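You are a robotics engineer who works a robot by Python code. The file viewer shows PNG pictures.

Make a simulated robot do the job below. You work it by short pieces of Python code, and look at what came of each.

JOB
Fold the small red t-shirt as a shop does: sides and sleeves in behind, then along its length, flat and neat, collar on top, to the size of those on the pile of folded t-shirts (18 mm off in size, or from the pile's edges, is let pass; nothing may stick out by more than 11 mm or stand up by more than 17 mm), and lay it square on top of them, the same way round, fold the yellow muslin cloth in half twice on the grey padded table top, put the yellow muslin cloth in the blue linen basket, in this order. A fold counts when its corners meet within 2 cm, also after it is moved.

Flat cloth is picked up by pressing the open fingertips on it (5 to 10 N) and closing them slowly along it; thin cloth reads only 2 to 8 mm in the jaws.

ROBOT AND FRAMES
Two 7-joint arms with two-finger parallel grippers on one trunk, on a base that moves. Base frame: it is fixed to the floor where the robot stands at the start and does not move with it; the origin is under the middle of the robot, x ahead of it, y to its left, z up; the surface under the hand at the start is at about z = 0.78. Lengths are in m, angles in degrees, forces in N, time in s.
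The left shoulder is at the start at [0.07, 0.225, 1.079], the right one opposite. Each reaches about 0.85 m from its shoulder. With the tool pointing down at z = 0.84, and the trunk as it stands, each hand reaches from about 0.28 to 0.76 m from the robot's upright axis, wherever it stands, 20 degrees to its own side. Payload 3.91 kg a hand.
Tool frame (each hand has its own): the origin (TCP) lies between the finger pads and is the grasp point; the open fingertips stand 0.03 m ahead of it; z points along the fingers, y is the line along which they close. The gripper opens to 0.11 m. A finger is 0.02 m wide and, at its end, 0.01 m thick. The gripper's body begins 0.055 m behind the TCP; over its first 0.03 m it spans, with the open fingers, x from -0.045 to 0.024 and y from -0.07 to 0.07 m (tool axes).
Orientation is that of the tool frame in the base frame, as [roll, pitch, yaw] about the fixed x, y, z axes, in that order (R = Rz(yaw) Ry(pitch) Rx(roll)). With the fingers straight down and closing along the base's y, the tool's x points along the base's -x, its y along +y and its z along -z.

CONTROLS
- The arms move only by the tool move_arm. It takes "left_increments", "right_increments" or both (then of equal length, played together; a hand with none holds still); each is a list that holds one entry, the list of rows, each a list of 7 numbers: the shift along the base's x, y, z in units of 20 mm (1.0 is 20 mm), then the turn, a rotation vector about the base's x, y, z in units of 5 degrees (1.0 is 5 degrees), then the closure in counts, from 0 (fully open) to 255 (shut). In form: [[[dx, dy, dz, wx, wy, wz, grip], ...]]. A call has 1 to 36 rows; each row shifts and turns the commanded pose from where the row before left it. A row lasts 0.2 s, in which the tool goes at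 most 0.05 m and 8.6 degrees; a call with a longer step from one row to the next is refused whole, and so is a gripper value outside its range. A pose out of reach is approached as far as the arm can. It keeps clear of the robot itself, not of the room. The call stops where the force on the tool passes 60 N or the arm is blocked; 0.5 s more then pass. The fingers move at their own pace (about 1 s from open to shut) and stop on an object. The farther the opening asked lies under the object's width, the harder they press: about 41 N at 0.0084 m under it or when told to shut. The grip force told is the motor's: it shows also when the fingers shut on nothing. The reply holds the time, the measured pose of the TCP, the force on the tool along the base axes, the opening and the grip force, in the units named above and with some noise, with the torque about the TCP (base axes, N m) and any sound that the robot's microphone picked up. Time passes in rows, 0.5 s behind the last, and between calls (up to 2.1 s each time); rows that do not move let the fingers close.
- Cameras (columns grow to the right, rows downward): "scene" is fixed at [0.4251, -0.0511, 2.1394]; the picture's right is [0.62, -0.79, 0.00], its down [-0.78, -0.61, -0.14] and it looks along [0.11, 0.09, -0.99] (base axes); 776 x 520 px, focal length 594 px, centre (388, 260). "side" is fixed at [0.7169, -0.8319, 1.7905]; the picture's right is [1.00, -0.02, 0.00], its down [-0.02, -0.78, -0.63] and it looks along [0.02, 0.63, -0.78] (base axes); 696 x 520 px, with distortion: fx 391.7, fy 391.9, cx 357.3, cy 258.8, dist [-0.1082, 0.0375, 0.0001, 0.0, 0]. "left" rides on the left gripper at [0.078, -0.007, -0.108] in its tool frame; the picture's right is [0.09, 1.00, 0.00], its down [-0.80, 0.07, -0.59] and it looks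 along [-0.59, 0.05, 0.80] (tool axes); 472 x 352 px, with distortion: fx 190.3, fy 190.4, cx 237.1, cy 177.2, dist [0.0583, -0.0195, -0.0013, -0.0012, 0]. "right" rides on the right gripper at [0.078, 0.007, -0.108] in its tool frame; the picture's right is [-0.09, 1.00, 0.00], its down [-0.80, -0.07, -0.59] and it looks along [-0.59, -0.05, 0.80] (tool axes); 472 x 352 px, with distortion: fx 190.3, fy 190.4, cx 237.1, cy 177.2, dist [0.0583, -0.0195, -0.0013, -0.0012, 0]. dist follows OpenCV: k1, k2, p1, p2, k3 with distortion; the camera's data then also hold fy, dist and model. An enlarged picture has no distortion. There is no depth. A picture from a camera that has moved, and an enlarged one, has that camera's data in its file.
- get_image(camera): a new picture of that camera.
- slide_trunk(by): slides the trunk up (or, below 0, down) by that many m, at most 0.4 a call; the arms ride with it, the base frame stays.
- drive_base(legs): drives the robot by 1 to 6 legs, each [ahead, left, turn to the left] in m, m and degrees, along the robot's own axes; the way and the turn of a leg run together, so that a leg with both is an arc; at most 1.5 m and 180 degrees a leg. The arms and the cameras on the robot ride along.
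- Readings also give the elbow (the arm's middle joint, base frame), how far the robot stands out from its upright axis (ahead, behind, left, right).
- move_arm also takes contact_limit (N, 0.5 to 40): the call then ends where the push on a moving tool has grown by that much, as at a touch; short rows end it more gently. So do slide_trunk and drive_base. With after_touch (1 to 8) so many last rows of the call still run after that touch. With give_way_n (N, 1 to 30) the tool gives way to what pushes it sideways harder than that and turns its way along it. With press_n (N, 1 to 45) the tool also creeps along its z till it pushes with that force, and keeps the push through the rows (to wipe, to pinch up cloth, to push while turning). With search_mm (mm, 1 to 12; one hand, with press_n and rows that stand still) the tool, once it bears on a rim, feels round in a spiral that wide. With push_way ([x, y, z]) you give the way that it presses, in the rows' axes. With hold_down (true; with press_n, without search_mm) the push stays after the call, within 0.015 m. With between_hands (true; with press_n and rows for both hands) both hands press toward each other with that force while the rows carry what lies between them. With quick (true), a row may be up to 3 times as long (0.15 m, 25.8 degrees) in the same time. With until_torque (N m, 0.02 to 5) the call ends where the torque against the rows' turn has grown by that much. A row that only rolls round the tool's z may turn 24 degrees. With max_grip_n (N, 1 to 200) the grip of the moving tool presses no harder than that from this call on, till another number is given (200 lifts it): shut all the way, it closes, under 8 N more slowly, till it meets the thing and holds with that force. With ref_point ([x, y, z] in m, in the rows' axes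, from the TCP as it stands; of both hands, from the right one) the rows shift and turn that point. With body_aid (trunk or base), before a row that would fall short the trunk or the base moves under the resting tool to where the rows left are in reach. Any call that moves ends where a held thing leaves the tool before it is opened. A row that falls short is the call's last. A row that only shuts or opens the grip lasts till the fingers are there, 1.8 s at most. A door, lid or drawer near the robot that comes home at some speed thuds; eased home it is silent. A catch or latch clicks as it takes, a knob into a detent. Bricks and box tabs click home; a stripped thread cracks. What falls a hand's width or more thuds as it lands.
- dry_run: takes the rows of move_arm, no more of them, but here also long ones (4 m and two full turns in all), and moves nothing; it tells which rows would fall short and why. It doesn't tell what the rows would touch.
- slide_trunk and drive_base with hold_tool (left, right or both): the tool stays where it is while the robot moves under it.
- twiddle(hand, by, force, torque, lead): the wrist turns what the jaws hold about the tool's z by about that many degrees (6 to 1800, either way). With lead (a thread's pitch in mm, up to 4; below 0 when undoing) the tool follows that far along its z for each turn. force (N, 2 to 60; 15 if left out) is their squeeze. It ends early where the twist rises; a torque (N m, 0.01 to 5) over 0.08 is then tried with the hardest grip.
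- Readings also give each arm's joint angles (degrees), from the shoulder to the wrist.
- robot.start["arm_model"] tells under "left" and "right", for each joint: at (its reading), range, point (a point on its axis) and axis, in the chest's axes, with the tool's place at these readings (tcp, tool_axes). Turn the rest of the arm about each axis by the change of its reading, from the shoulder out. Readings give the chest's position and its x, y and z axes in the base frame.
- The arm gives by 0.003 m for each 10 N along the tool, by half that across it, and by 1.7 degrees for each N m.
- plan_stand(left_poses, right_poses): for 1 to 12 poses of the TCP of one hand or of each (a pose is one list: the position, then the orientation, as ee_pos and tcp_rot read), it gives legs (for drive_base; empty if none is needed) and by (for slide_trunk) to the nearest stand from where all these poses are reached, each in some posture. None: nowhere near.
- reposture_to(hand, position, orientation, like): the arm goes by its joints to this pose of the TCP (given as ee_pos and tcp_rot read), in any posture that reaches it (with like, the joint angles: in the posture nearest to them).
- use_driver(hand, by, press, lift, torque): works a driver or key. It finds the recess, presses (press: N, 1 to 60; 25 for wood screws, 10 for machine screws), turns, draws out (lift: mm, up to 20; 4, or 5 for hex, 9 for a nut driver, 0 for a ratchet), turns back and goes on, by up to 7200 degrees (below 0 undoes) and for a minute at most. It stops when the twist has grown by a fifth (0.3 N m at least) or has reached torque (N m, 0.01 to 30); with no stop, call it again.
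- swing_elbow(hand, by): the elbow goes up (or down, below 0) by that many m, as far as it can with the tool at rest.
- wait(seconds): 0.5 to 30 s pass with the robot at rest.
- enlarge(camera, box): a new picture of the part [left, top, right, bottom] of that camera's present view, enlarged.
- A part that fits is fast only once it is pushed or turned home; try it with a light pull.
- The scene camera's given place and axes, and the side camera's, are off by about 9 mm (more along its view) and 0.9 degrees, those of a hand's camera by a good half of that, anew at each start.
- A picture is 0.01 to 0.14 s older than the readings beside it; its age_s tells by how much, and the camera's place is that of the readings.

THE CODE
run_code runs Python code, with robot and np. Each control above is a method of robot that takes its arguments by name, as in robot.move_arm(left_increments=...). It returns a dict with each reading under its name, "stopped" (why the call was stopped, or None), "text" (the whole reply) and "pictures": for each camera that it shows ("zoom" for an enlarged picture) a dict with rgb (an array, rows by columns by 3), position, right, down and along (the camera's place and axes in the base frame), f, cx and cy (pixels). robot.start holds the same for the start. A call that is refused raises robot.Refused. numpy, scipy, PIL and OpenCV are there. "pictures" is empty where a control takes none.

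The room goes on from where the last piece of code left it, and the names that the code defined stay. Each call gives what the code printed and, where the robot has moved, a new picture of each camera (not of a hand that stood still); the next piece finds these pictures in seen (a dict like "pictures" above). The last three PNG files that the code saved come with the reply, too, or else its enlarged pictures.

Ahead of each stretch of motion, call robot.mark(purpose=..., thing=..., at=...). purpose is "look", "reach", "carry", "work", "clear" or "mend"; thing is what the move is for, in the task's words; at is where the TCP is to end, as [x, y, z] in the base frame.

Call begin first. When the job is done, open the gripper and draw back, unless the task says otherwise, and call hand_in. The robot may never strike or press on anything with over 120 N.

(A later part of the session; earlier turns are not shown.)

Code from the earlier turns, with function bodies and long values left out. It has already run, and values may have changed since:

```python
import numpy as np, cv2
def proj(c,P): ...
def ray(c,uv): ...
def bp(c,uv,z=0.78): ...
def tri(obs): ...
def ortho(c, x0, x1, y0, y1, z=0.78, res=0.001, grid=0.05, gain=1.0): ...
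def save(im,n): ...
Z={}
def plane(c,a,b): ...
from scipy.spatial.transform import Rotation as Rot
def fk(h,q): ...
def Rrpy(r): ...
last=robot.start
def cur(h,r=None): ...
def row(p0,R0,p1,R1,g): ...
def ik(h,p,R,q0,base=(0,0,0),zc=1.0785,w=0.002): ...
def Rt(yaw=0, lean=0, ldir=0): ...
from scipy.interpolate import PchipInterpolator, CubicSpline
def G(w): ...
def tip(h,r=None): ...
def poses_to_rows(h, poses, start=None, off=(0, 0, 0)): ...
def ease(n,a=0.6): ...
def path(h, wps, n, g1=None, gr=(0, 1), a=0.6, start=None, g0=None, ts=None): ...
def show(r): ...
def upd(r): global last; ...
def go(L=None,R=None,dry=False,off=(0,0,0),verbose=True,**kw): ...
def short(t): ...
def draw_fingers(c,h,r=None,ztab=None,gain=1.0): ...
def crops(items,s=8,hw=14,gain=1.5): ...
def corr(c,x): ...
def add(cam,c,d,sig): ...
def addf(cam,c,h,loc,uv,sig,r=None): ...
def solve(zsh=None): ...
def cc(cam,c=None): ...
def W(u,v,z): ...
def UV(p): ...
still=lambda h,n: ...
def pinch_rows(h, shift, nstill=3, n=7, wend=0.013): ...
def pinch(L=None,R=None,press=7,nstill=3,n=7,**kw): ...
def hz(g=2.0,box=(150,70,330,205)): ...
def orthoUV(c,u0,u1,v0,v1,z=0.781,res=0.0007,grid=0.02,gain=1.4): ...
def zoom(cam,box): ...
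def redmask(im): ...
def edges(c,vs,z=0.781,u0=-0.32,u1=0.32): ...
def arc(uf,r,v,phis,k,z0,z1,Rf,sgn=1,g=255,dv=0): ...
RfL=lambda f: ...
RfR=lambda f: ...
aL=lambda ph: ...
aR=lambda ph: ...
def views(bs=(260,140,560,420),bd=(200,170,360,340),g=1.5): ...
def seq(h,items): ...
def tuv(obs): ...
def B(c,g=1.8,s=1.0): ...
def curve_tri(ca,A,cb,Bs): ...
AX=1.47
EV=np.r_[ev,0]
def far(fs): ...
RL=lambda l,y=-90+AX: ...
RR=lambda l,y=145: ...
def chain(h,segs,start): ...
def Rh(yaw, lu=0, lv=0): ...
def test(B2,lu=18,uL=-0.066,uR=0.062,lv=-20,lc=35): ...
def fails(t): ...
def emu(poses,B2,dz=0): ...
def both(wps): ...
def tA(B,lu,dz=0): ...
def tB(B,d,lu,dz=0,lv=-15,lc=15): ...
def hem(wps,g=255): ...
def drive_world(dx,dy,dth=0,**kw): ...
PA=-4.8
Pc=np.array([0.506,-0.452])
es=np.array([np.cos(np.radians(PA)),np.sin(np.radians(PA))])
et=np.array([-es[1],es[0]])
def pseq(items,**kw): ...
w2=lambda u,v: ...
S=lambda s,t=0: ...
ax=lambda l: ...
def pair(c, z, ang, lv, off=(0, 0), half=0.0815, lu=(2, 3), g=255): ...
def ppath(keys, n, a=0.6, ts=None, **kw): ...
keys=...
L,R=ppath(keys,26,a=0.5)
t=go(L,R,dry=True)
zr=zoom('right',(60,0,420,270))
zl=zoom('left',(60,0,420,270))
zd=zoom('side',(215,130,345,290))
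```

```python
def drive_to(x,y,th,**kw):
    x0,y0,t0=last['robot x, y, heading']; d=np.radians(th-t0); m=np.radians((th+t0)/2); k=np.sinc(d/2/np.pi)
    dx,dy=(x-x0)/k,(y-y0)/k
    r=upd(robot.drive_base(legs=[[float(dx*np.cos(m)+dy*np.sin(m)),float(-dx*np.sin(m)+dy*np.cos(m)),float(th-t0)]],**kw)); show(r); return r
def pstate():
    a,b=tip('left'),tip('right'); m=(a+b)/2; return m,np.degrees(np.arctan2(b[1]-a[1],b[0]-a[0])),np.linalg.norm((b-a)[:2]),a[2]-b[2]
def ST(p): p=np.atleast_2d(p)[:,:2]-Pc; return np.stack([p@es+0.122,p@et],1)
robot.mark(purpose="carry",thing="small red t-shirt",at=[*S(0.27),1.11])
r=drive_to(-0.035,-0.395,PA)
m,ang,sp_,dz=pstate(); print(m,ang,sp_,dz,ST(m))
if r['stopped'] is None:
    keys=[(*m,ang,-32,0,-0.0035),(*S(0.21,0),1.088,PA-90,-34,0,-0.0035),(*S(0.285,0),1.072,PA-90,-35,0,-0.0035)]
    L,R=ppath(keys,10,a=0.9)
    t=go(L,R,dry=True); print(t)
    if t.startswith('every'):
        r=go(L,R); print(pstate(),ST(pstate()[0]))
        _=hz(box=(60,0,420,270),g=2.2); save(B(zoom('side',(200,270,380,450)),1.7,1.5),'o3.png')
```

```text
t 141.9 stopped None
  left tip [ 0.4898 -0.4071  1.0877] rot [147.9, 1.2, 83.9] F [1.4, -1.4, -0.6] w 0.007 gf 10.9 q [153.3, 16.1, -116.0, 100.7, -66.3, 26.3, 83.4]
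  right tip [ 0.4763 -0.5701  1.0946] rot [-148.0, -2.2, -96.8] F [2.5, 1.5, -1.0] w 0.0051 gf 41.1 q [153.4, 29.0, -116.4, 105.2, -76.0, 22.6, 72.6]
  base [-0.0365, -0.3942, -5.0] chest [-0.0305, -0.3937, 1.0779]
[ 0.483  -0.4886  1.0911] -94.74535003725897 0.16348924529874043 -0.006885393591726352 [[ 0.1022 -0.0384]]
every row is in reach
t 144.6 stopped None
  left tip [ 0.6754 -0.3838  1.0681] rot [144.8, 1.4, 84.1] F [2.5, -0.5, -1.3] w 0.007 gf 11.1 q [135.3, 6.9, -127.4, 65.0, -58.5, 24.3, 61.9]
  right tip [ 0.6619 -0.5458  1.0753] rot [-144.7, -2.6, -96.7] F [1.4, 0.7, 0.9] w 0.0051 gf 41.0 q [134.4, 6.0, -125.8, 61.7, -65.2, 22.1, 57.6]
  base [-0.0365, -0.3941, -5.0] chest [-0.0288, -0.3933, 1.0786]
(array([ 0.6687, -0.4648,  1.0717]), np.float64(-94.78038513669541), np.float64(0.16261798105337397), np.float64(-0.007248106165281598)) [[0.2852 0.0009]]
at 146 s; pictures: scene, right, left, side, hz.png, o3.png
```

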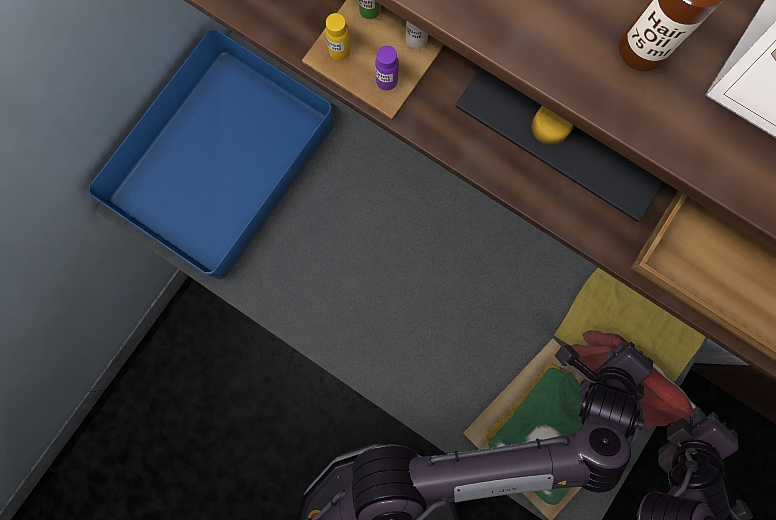

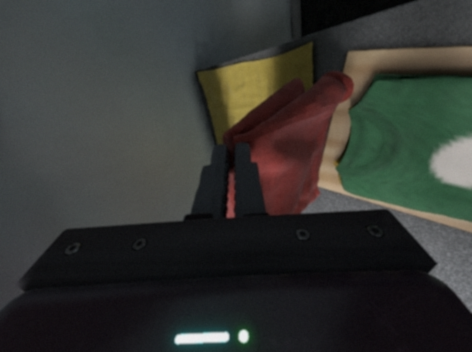

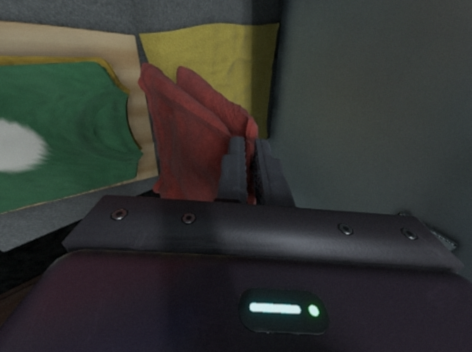

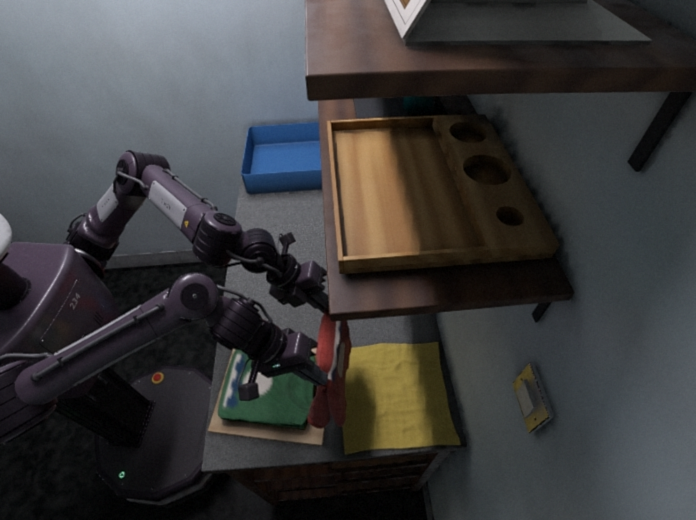

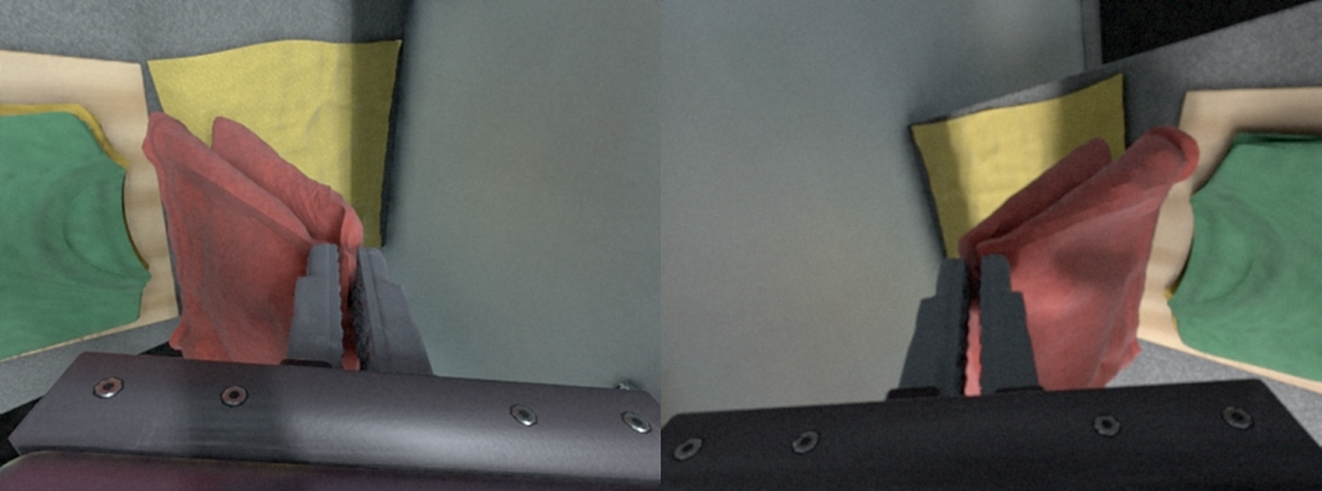

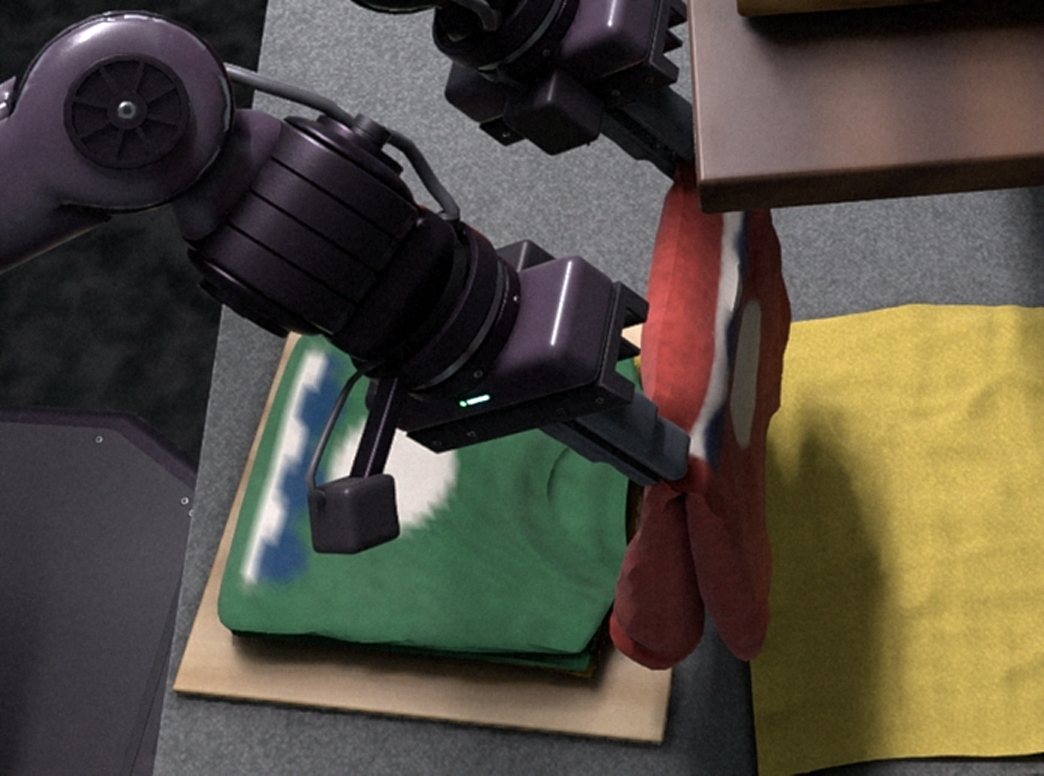

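```python
m,ang,sp_,dz=pstate(); A_=PA-90
keys=[(*m,ang,-35,0,-0.0035),(*S(0.262),1.036,A_,-35,0,-0.0035),(*S(0.228),1.008,A_,-35,0,-0.0033),(*S(0.165),0.958,A_,-35,-0.001,-0.003),(*S(0.10),0.905,A_,-37,-0.002,-0.002),(*S(0.045),0.868,A_,-40,-0.003,-0.001)]
L,R=ppath(keys,24,a=0.4)
t=go(L,R,dry=True); print(t)
def orthoP(c,z=0.835,s0=-0.06,s1=0.31,t0=-0.15,t1=0.15,res=0.0005,grid=0.02,gain=1.6):
    ss=np.arange(s1,s0,-res); ts=np.arange(t1,t0,-res); A,T=np.meshgrid(ss,ts,indexing='ij')
    XY=Pc+(A.ravel()[:,None]-0.122)*es+T.ravel()[:,None]*et
    uv=np.nan_to_num(proj(c,np.c_[XY,np.full(A.size,z)]),nan=-10).astype(np.float32)
    im=cv2.remap(np.ascontiguousarray(c['rgb']),uv[:,0].reshape(A.shape),uv[:,1].reshape(A.shape),cv2.INTER_CUBIC)
    im=np.clip(im.astype(float)*gain,0,255).astype(np.uint8)
    if grid:
        ov=im.copy(); gs=np.arange(np.ceil(s0/grid),s1/grid)*grid; gt=np.arange(np.ceil(t0/grid),t1/grid)*grid
        for g in gs: r=int(round((s1-g)/res)); cv2.line(ov,(0,r),(im.shape[1],r),(255,255,255),1)
        for g in gt: q=int(round((t1-g)/res)); cv2.line(ov,(q,0),(q,im.shape[0]),(255,255,255),1)
        im=cv2.addWeighted(ov,0.14,im,0.86,0)
        for g in gs: r=int(round((s1-g)/res)); cv2.putText(im,'%d'%round(g*1000),(2,r+4),0,0.38,(0,255,255),1)
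        for g in gt: q=int(round((t1-g)/res)); cv2.putText(im,'%d'%round(g*1000),(q-12,12),0,0.36,(0,255,255),1)
    return im
# outline of the green shirt as it lay at the start
g_=orthoP(cc('scene',Z['s_pile']),z=0.817,grid=0,gain=1).astype(int)
gm=((g_[...,1]>g_[...,0]*1.25)&(g_[...,1]>g_[...,2]*1.1)).astype(np.uint8); gm=cv2.morphologyEx(gm,cv2.MORPH_OPEN,np.ones((3,3),np.uint8))
GC=max(cv2.findContours(gm,cv2.RETR_EXTERNAL,cv2.CHAIN_APPROX_NONE)[0],key=cv2.contourArea)
x,y,w_,h_=cv2.boundingRect(GC); print('green s',0.31-(y+h_)*0.0005,0.31-y*0.0005,'t',0.15-(x+w_)*0.0005,0.15-x*0.0005)
def pileviews(z=0.838):
    sp=zoom('scene',(440,330,680,520)); dp=zoom('side',(195,320,355,450))
    ims=[orthoP(sp,z),orthoP(dp,z,gain=1.8)]
    for im in ims: cv2.drawContours(im,[GC],-1,(0,255,0),1)
    save(np.hstack(ims),'p1.png'); save(B(dp,1.8,1.5),'p2.png'); return sp,dp
if t.startswith('every'):
    robot.mark(purpose="carry",thing="small red t-shirt",at=[*S(0.0),0.865])
    r=go(L,R); print(ST(tip('left')),ST(tip('right')))
    _=hz(box=(40,0,440,260),g=2.2); sp,dp=pileviews()
```

```text
every row is in reach
green s -0.0020000000000000018 0.2435 t -0.101 0.09799999999999999
t 151.6 stopped None
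  left tip [ 0.4389 -0.3642  0.8679] rot [140.3, 1.8, 84.0] F [3.3, 1.3, -0.5] w 0.007 gf 11.1 q [133.5, 19.5, -123.3, 132.2, -60.8, -18.8, 107.0]
  right tip [ 0.4195 -0.5264  0.8695] rot [-140.4, -2.2, -96.7] F [3.6, 1.7, -0.7] w 0.0051 gf 40.4 q [132.8, 19.7, -121.8, 133.0, -67.3, -17.3, 109.2]
  base [-0.0365, -0.3941, -5.0] chest [-0.0303, -0.3933, 1.0778]
[[0.0478 0.0819]] [[ 0.042  -0.0814]]
at 153 s; pictures: scene, right, left, side, hz.png, p1.png, p2.png
```

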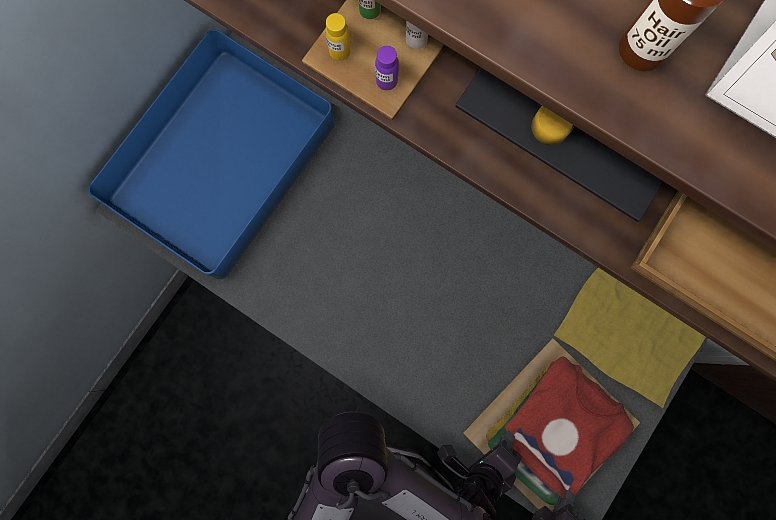

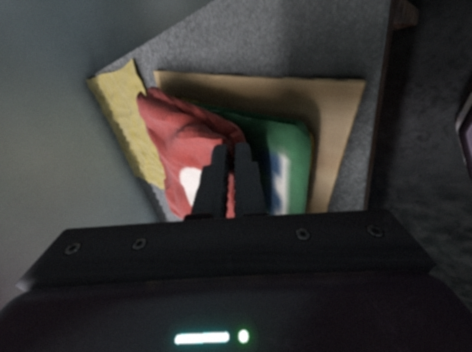

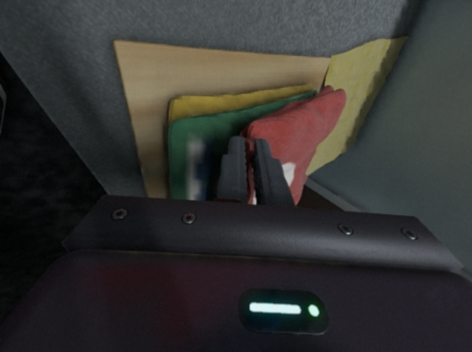

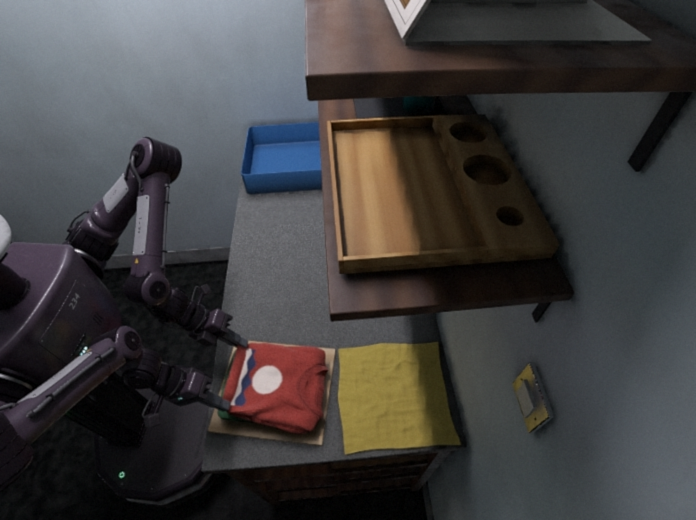

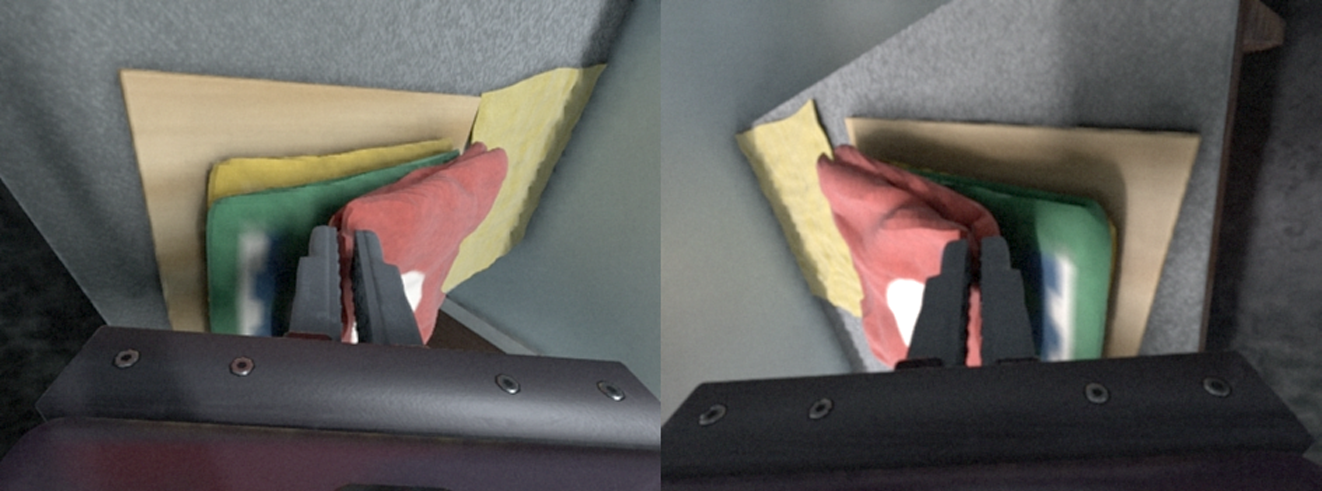

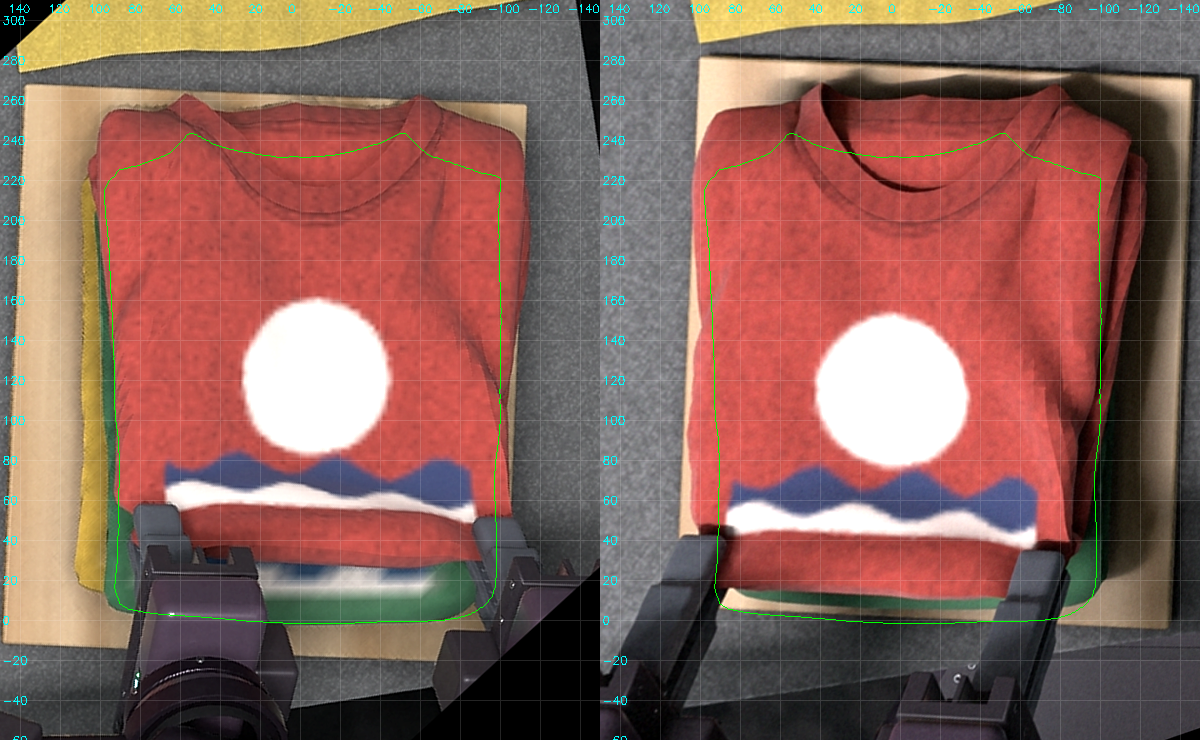

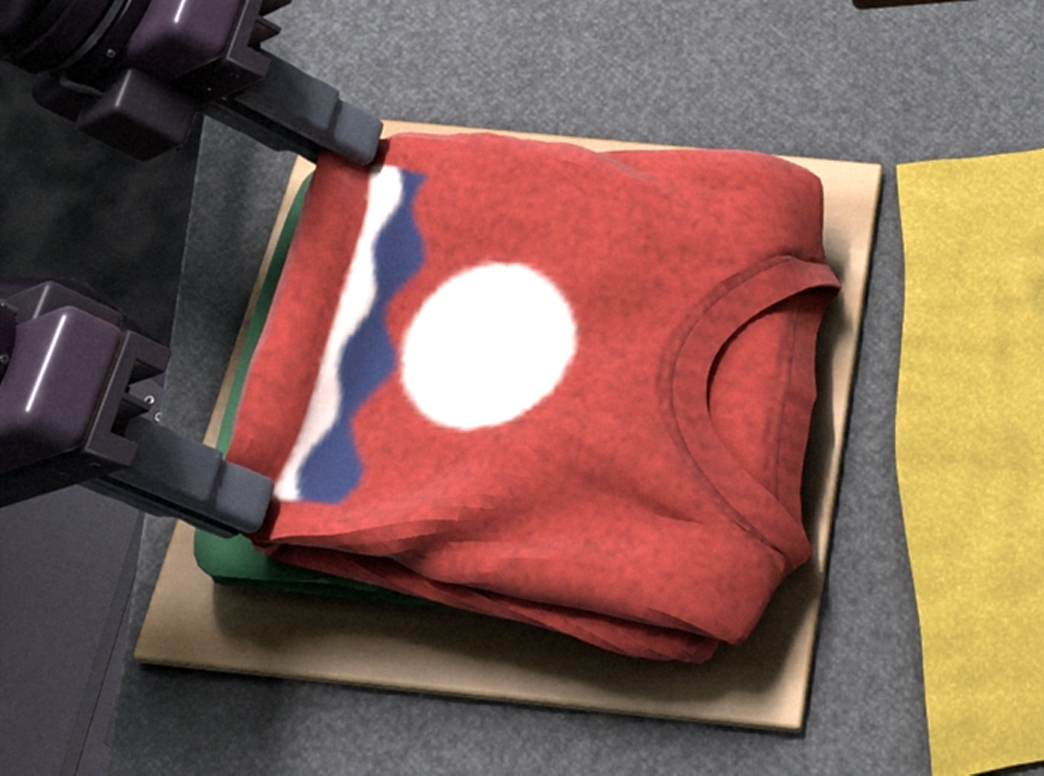

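```python
m,ang,sp_,dz=pstate()
keys=[(*m,ang,-40,-0.003,-0.001),(*S(0.031,0.007),0.858,A_,-40,-0.001,0),(*S(0.021,0.003),0.844,A_,-40,-0.001,0)]
keys[0]=(*m,A_,-40,-0.003,-0.001)
L,R=ppath(keys,7,a=0.7)
t=go(L,R,dry=True); print(t)
if t.startswith('every'):
    r=go(L,R); print(ST(tip('left')),ST(tip('right')))
    _=hz(box=(100,40,400,240),g=2.4); sp,dp=pileviews()
```

```text
every row is in reach
t 156.8 stopped None
  left tip [ 0.4138 -0.3593  0.844 ] rot [139.9, 1.5, 84.0] F [2.3, -0.5, 0.5] w 0.007 gf 11.0 q [130.9, 16.1, -123.8, 135.9, -63.0, -23.7, 114.0]
  right tip [ 0.3978 -0.5212  0.8445] rot [-139.7, -2.2, -96.6] F [3.6, 2.8, 0.1] w 0.0051 gf 40.9 q [130.5, 14.5, -123.0, 135.9, -68.4, -21.7, 117.2]
  base [-0.0365, -0.3941, -5.0] chest [-0.0303, -0.3933, 1.0777]
[[0.0223 0.0846]] [[ 0.0199 -0.078 ]]
at 158 s; pictures: scene, right, left, side, hz.png, p1.png, p2.png
```

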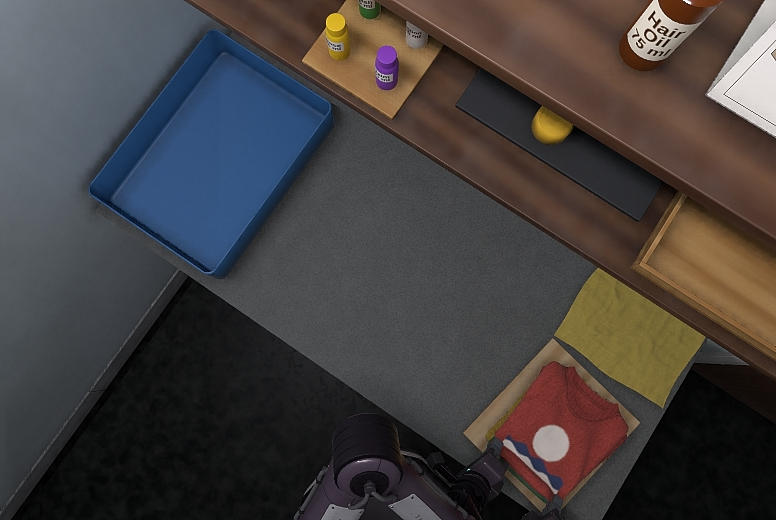

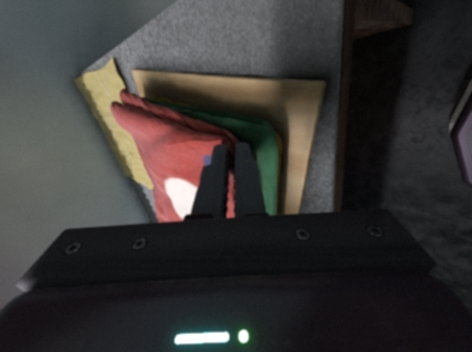

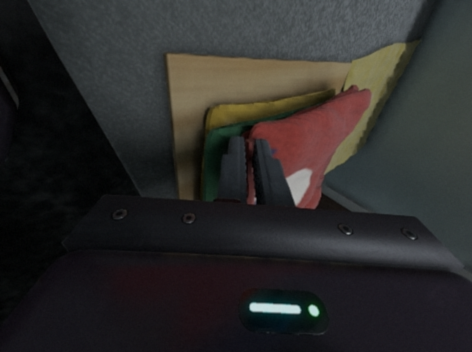

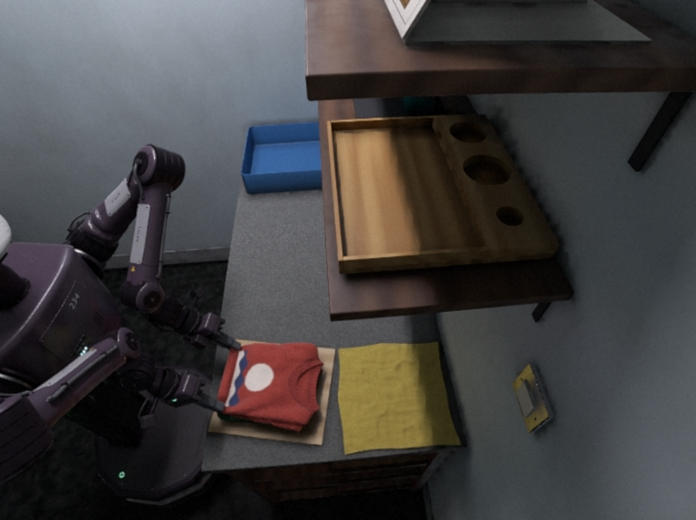

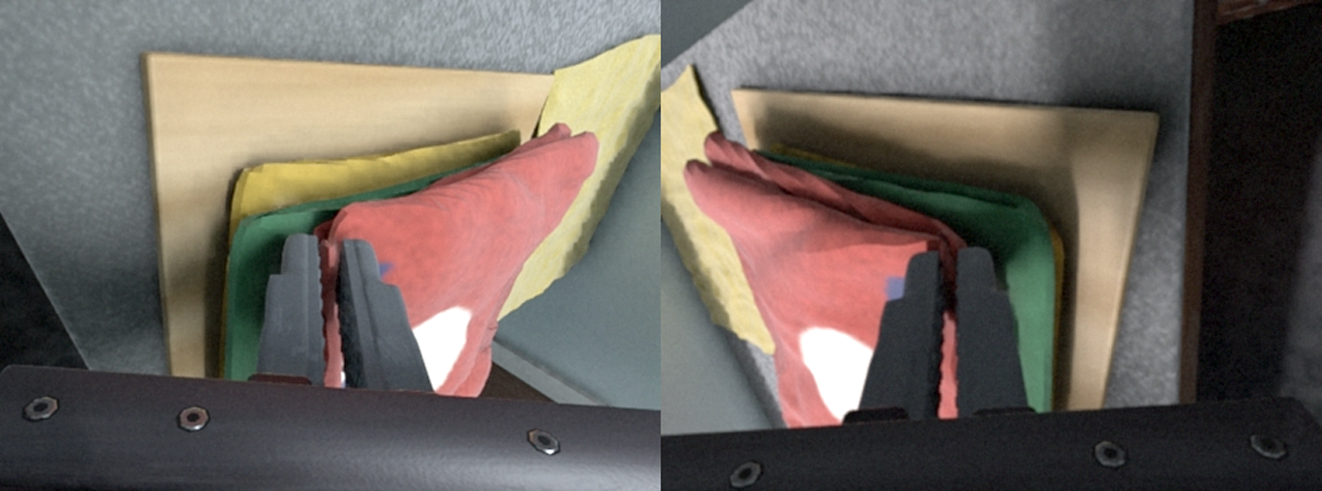

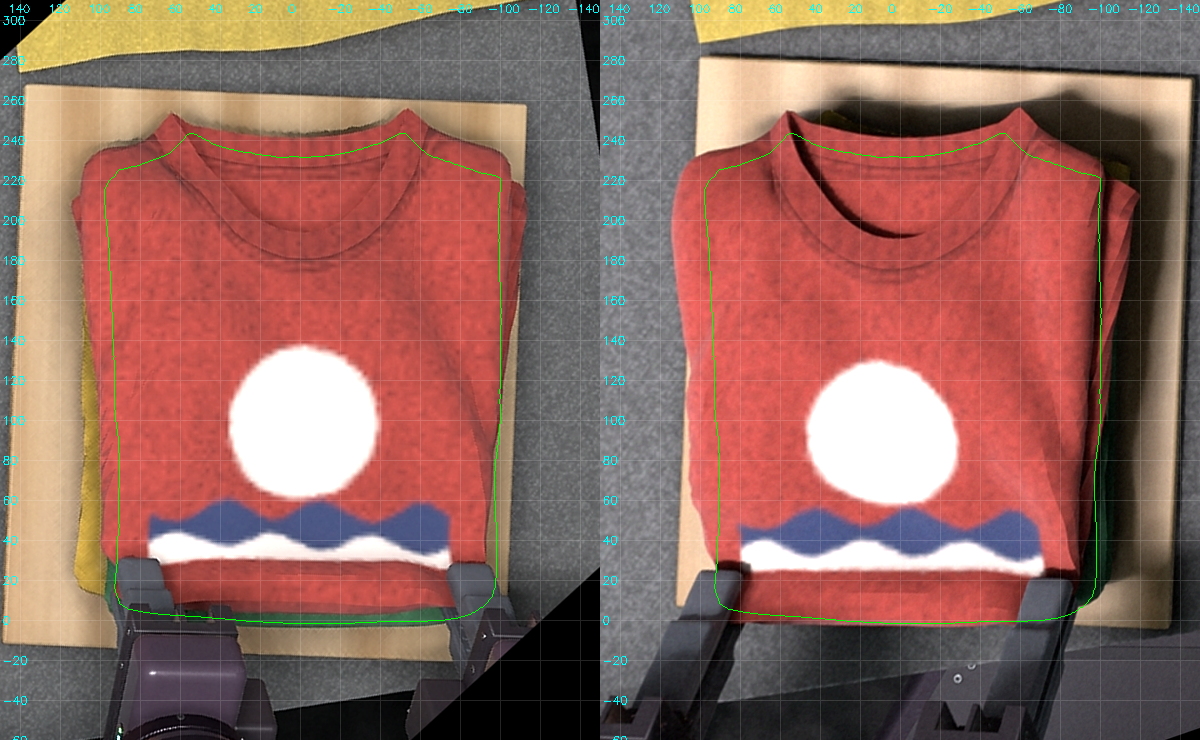

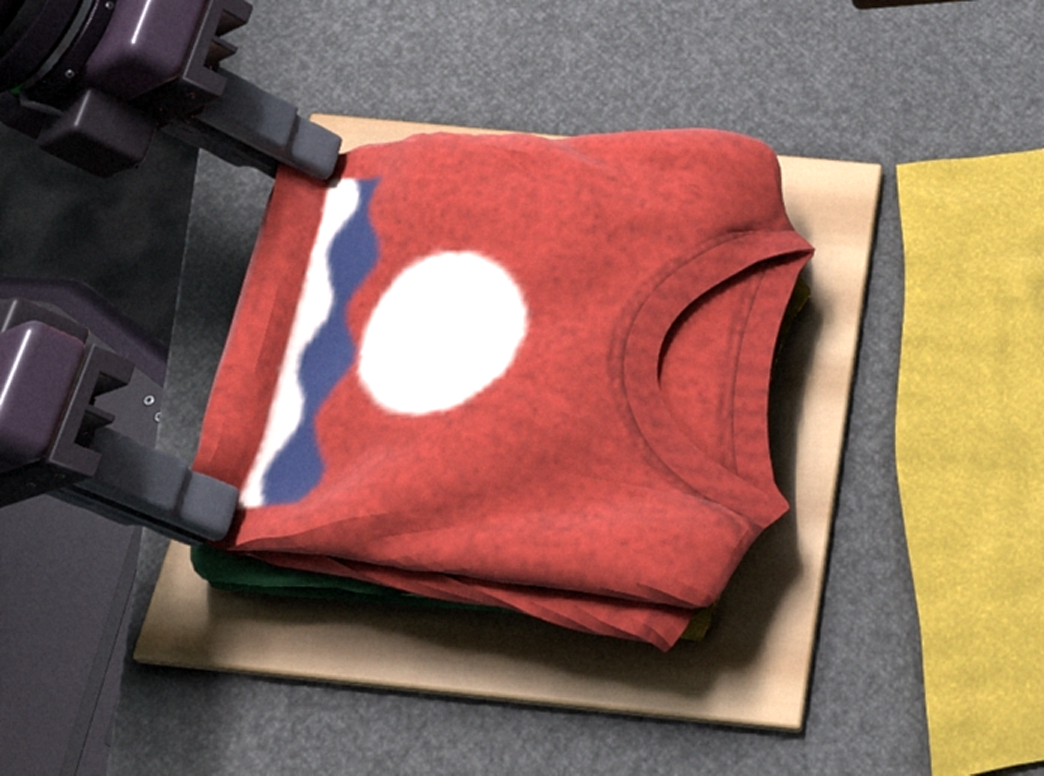

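```python
robot.mark(purpose="clear",thing="small red t-shirt",at=[*S(-0.03),0.90])
g=G(0.021)
it=[(0.018,0.843,-40,255),(0.015,0.842,-40,255),(0.015,0.844,-40,g),(0.015,0.845,-40,g),(0.012,0.846,-40,g),(0.003,0.849,-38,g),(-0.009,0.855,-34,g),(-0.017,0.868,-28,g),(-0.016,0.885,-22,G(0.028)),(-0.005,0.90,-16,G(0.04))]
P=[pair(S(s,0.002),z,A_,lv,(-0.001,0),g=gg,half=0.0815+(0.0 if i<7 else 0.008*(i-6))) for i,(s,z,lv,gg) in enumerate(it)]
L,R=[p[0] for p in P],[p[1] for p in P]
t=go(L,R,dry=True); print(t)
if t.startswith('every'):
    r=go(L,R); print(ST(tip('left')),ST(tip('right')))
    _=hz(box=(60,20,420,240),g=2.4); sp,dp=pileviews()
```

```text
every row is in reach
t 160.9 stopped None
  left tip [ 0.3884 -0.3349  0.9003] rot [164.1, 2.0, 84.3] F [1.6, -2.0, -1.9] w 0.0402 gf 0.1 q [139.1, 31.9, -118.1, 129.2, -63.2, 15.5, 94.1]
  right tip [ 0.3693 -0.5447  0.9   ] rot [-164.2, -3.0, -95.3] F [-0.3, 0.7, -2.1] w 0.0402 gf 0.1 q [138.0, 31.3, -116.9, 128.9, -69.1, 15.6, 93.1]
  base [-0.0365, -0.3941, -5.0] chest [-0.0309, -0.3932, 1.0788]
[[-0.005   0.1068]] [[-0.0065 -0.1038]]
at 161 s; pictures: scene, right, left, side, hz.png, p1.png, p2.png
```

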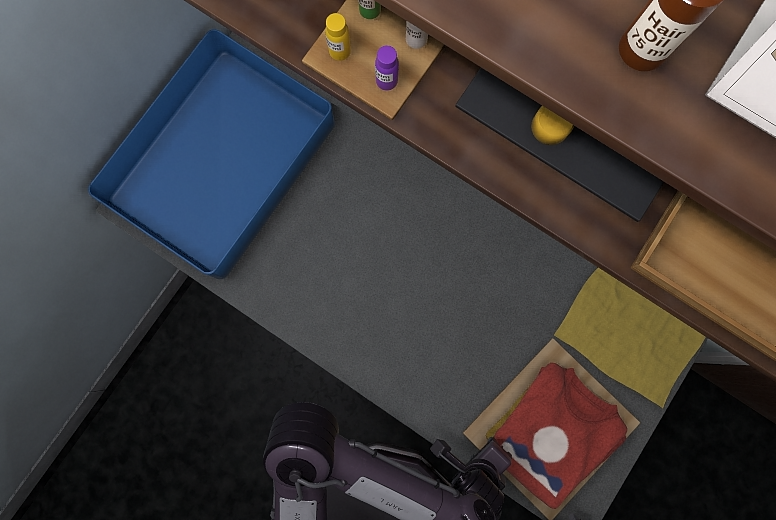

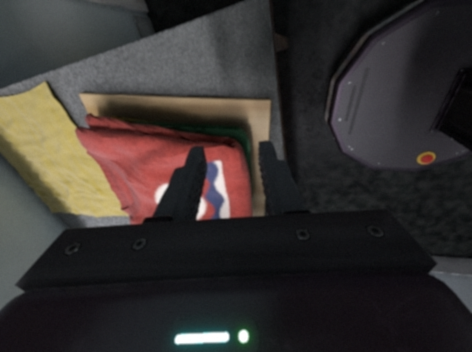

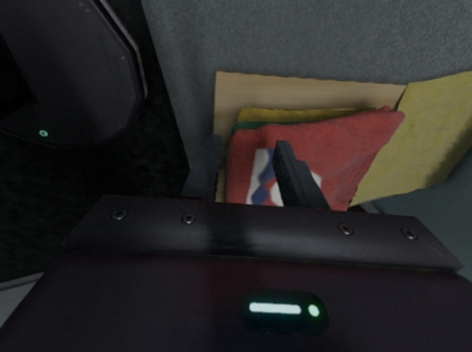

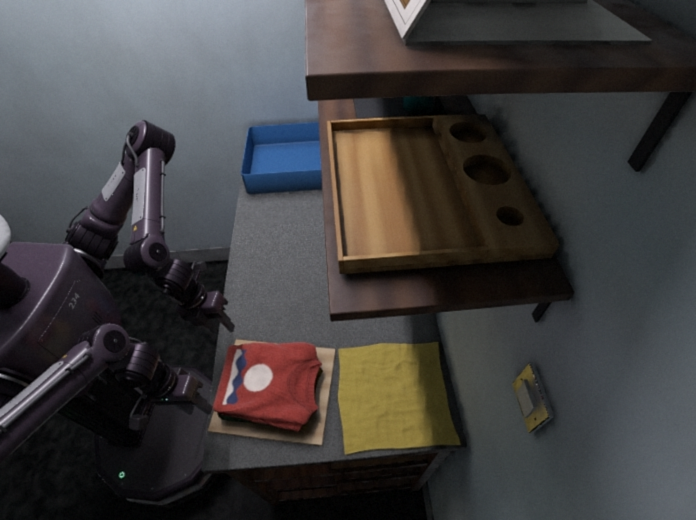

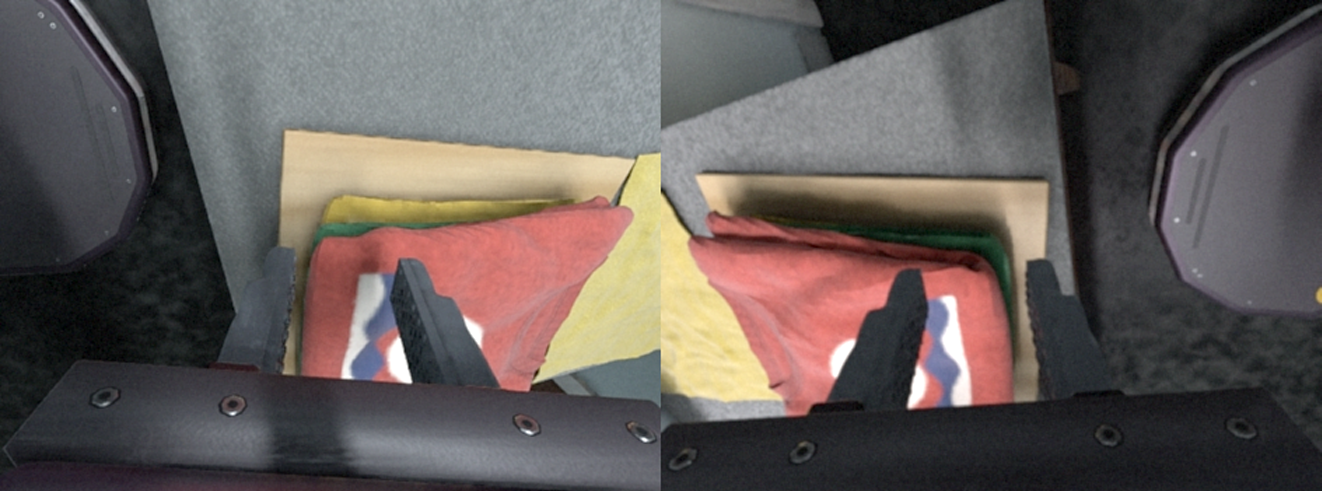

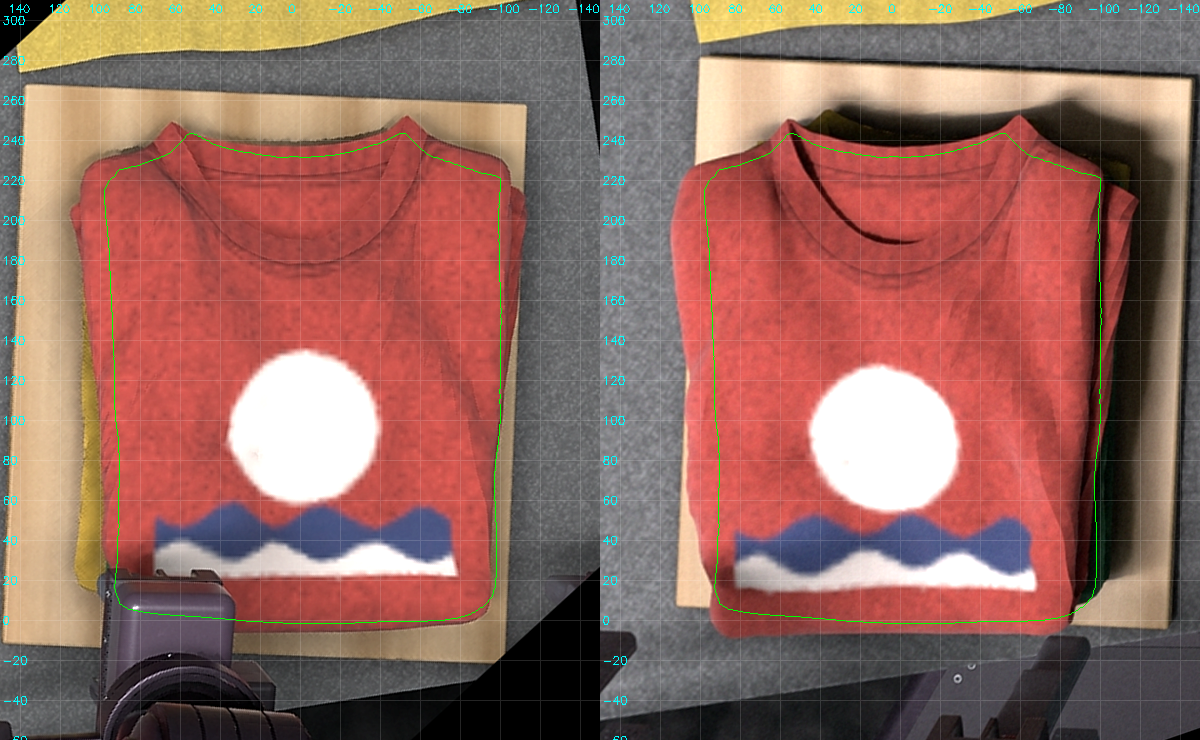

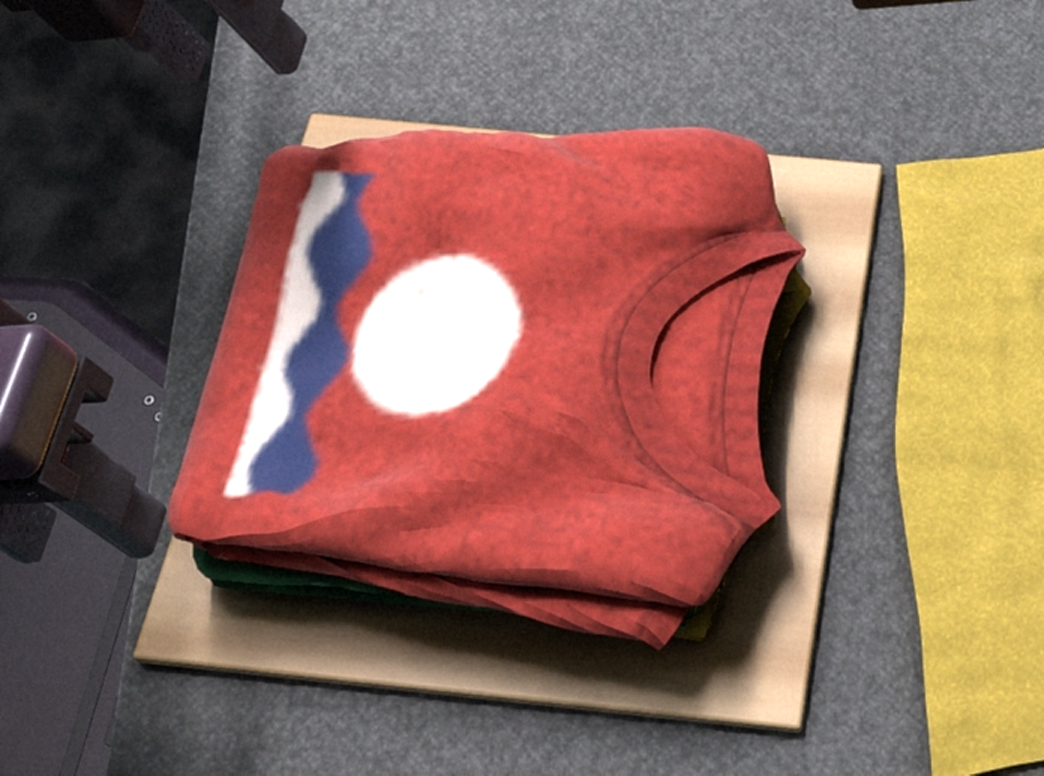

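```python
def side_pose(s,t,z,h,lv=0):
    return (np.r_[S(s,t),z], pair([0,0],0,A_,lv,lu=(0,0))[0 if h=='left' else 1][1])
robot.mark(purpose="work",thing="small red t-shirt",at=[*S(0.178,0.102),0.848])
L=path('left',[side_pose(0.09,0.133,0.885,'left',-6),side_pose(0.172,0.138,0.85,'left'),side_pose(0.178,0.136,0.818,'left')],11,g1=G(0.045),gr=(0,0.3))
R=path('right',[side_pose(0.09,-0.133,0.885,'right',-6),side_pose(0.172,-0.140,0.85,'right'),side_pose(0.178,-0.138,0.818,'right')],11,g1=G(0.045),gr=(0,0.3))
L+=path('left',[side_pose(0.178,0.101,0.819,'left')],9,start=L[-1][:2],g0=G(0.045),a=0.5)
R+=path('right',[side_pose(0.178,-0.104,0.819,'right')],9,start=R[-1][:2],g0=G(0.045),a=0.5)
t=go(L,R,dry=True); print(t)
if t.startswith('every'):
    r=go(L,R); print(ST(tip('left')),ST(tip('right')))
    _=hz(box=(100,40,400,230),g=2.4); sp,dp=pileviews()
```

```text
every row is in reach
t 165.2 stopped None
  left tip [ 0.5713 -0.3558  0.8182] rot [179.8, 0.1, 85.2] F [2.1, 1.4, 0.2] w 0.0441 gf 0.0 q [113.0, 7.6, -127.6, 66.0, -66.9, 34.0, 58.2]
  right tip [ 0.5542 -0.5602  0.8184] rot [-179.7, 0.1, -95.0] F [0.7, -2.2, -1.2] w 0.0441 gf 0.0 q [113.7, 11.0, -128.3, 68.0, -66.6, 33.3, 56.2]
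  base [-0.0365, -0.3941, -5.0] chest [-0.0284, -0.3935, 1.0771]
[[0.179  0.1014]] [[ 0.179  -0.1038]]
at 166 s; pictures: scene, right, left, side, hz.png, p1.png, p2.png
```

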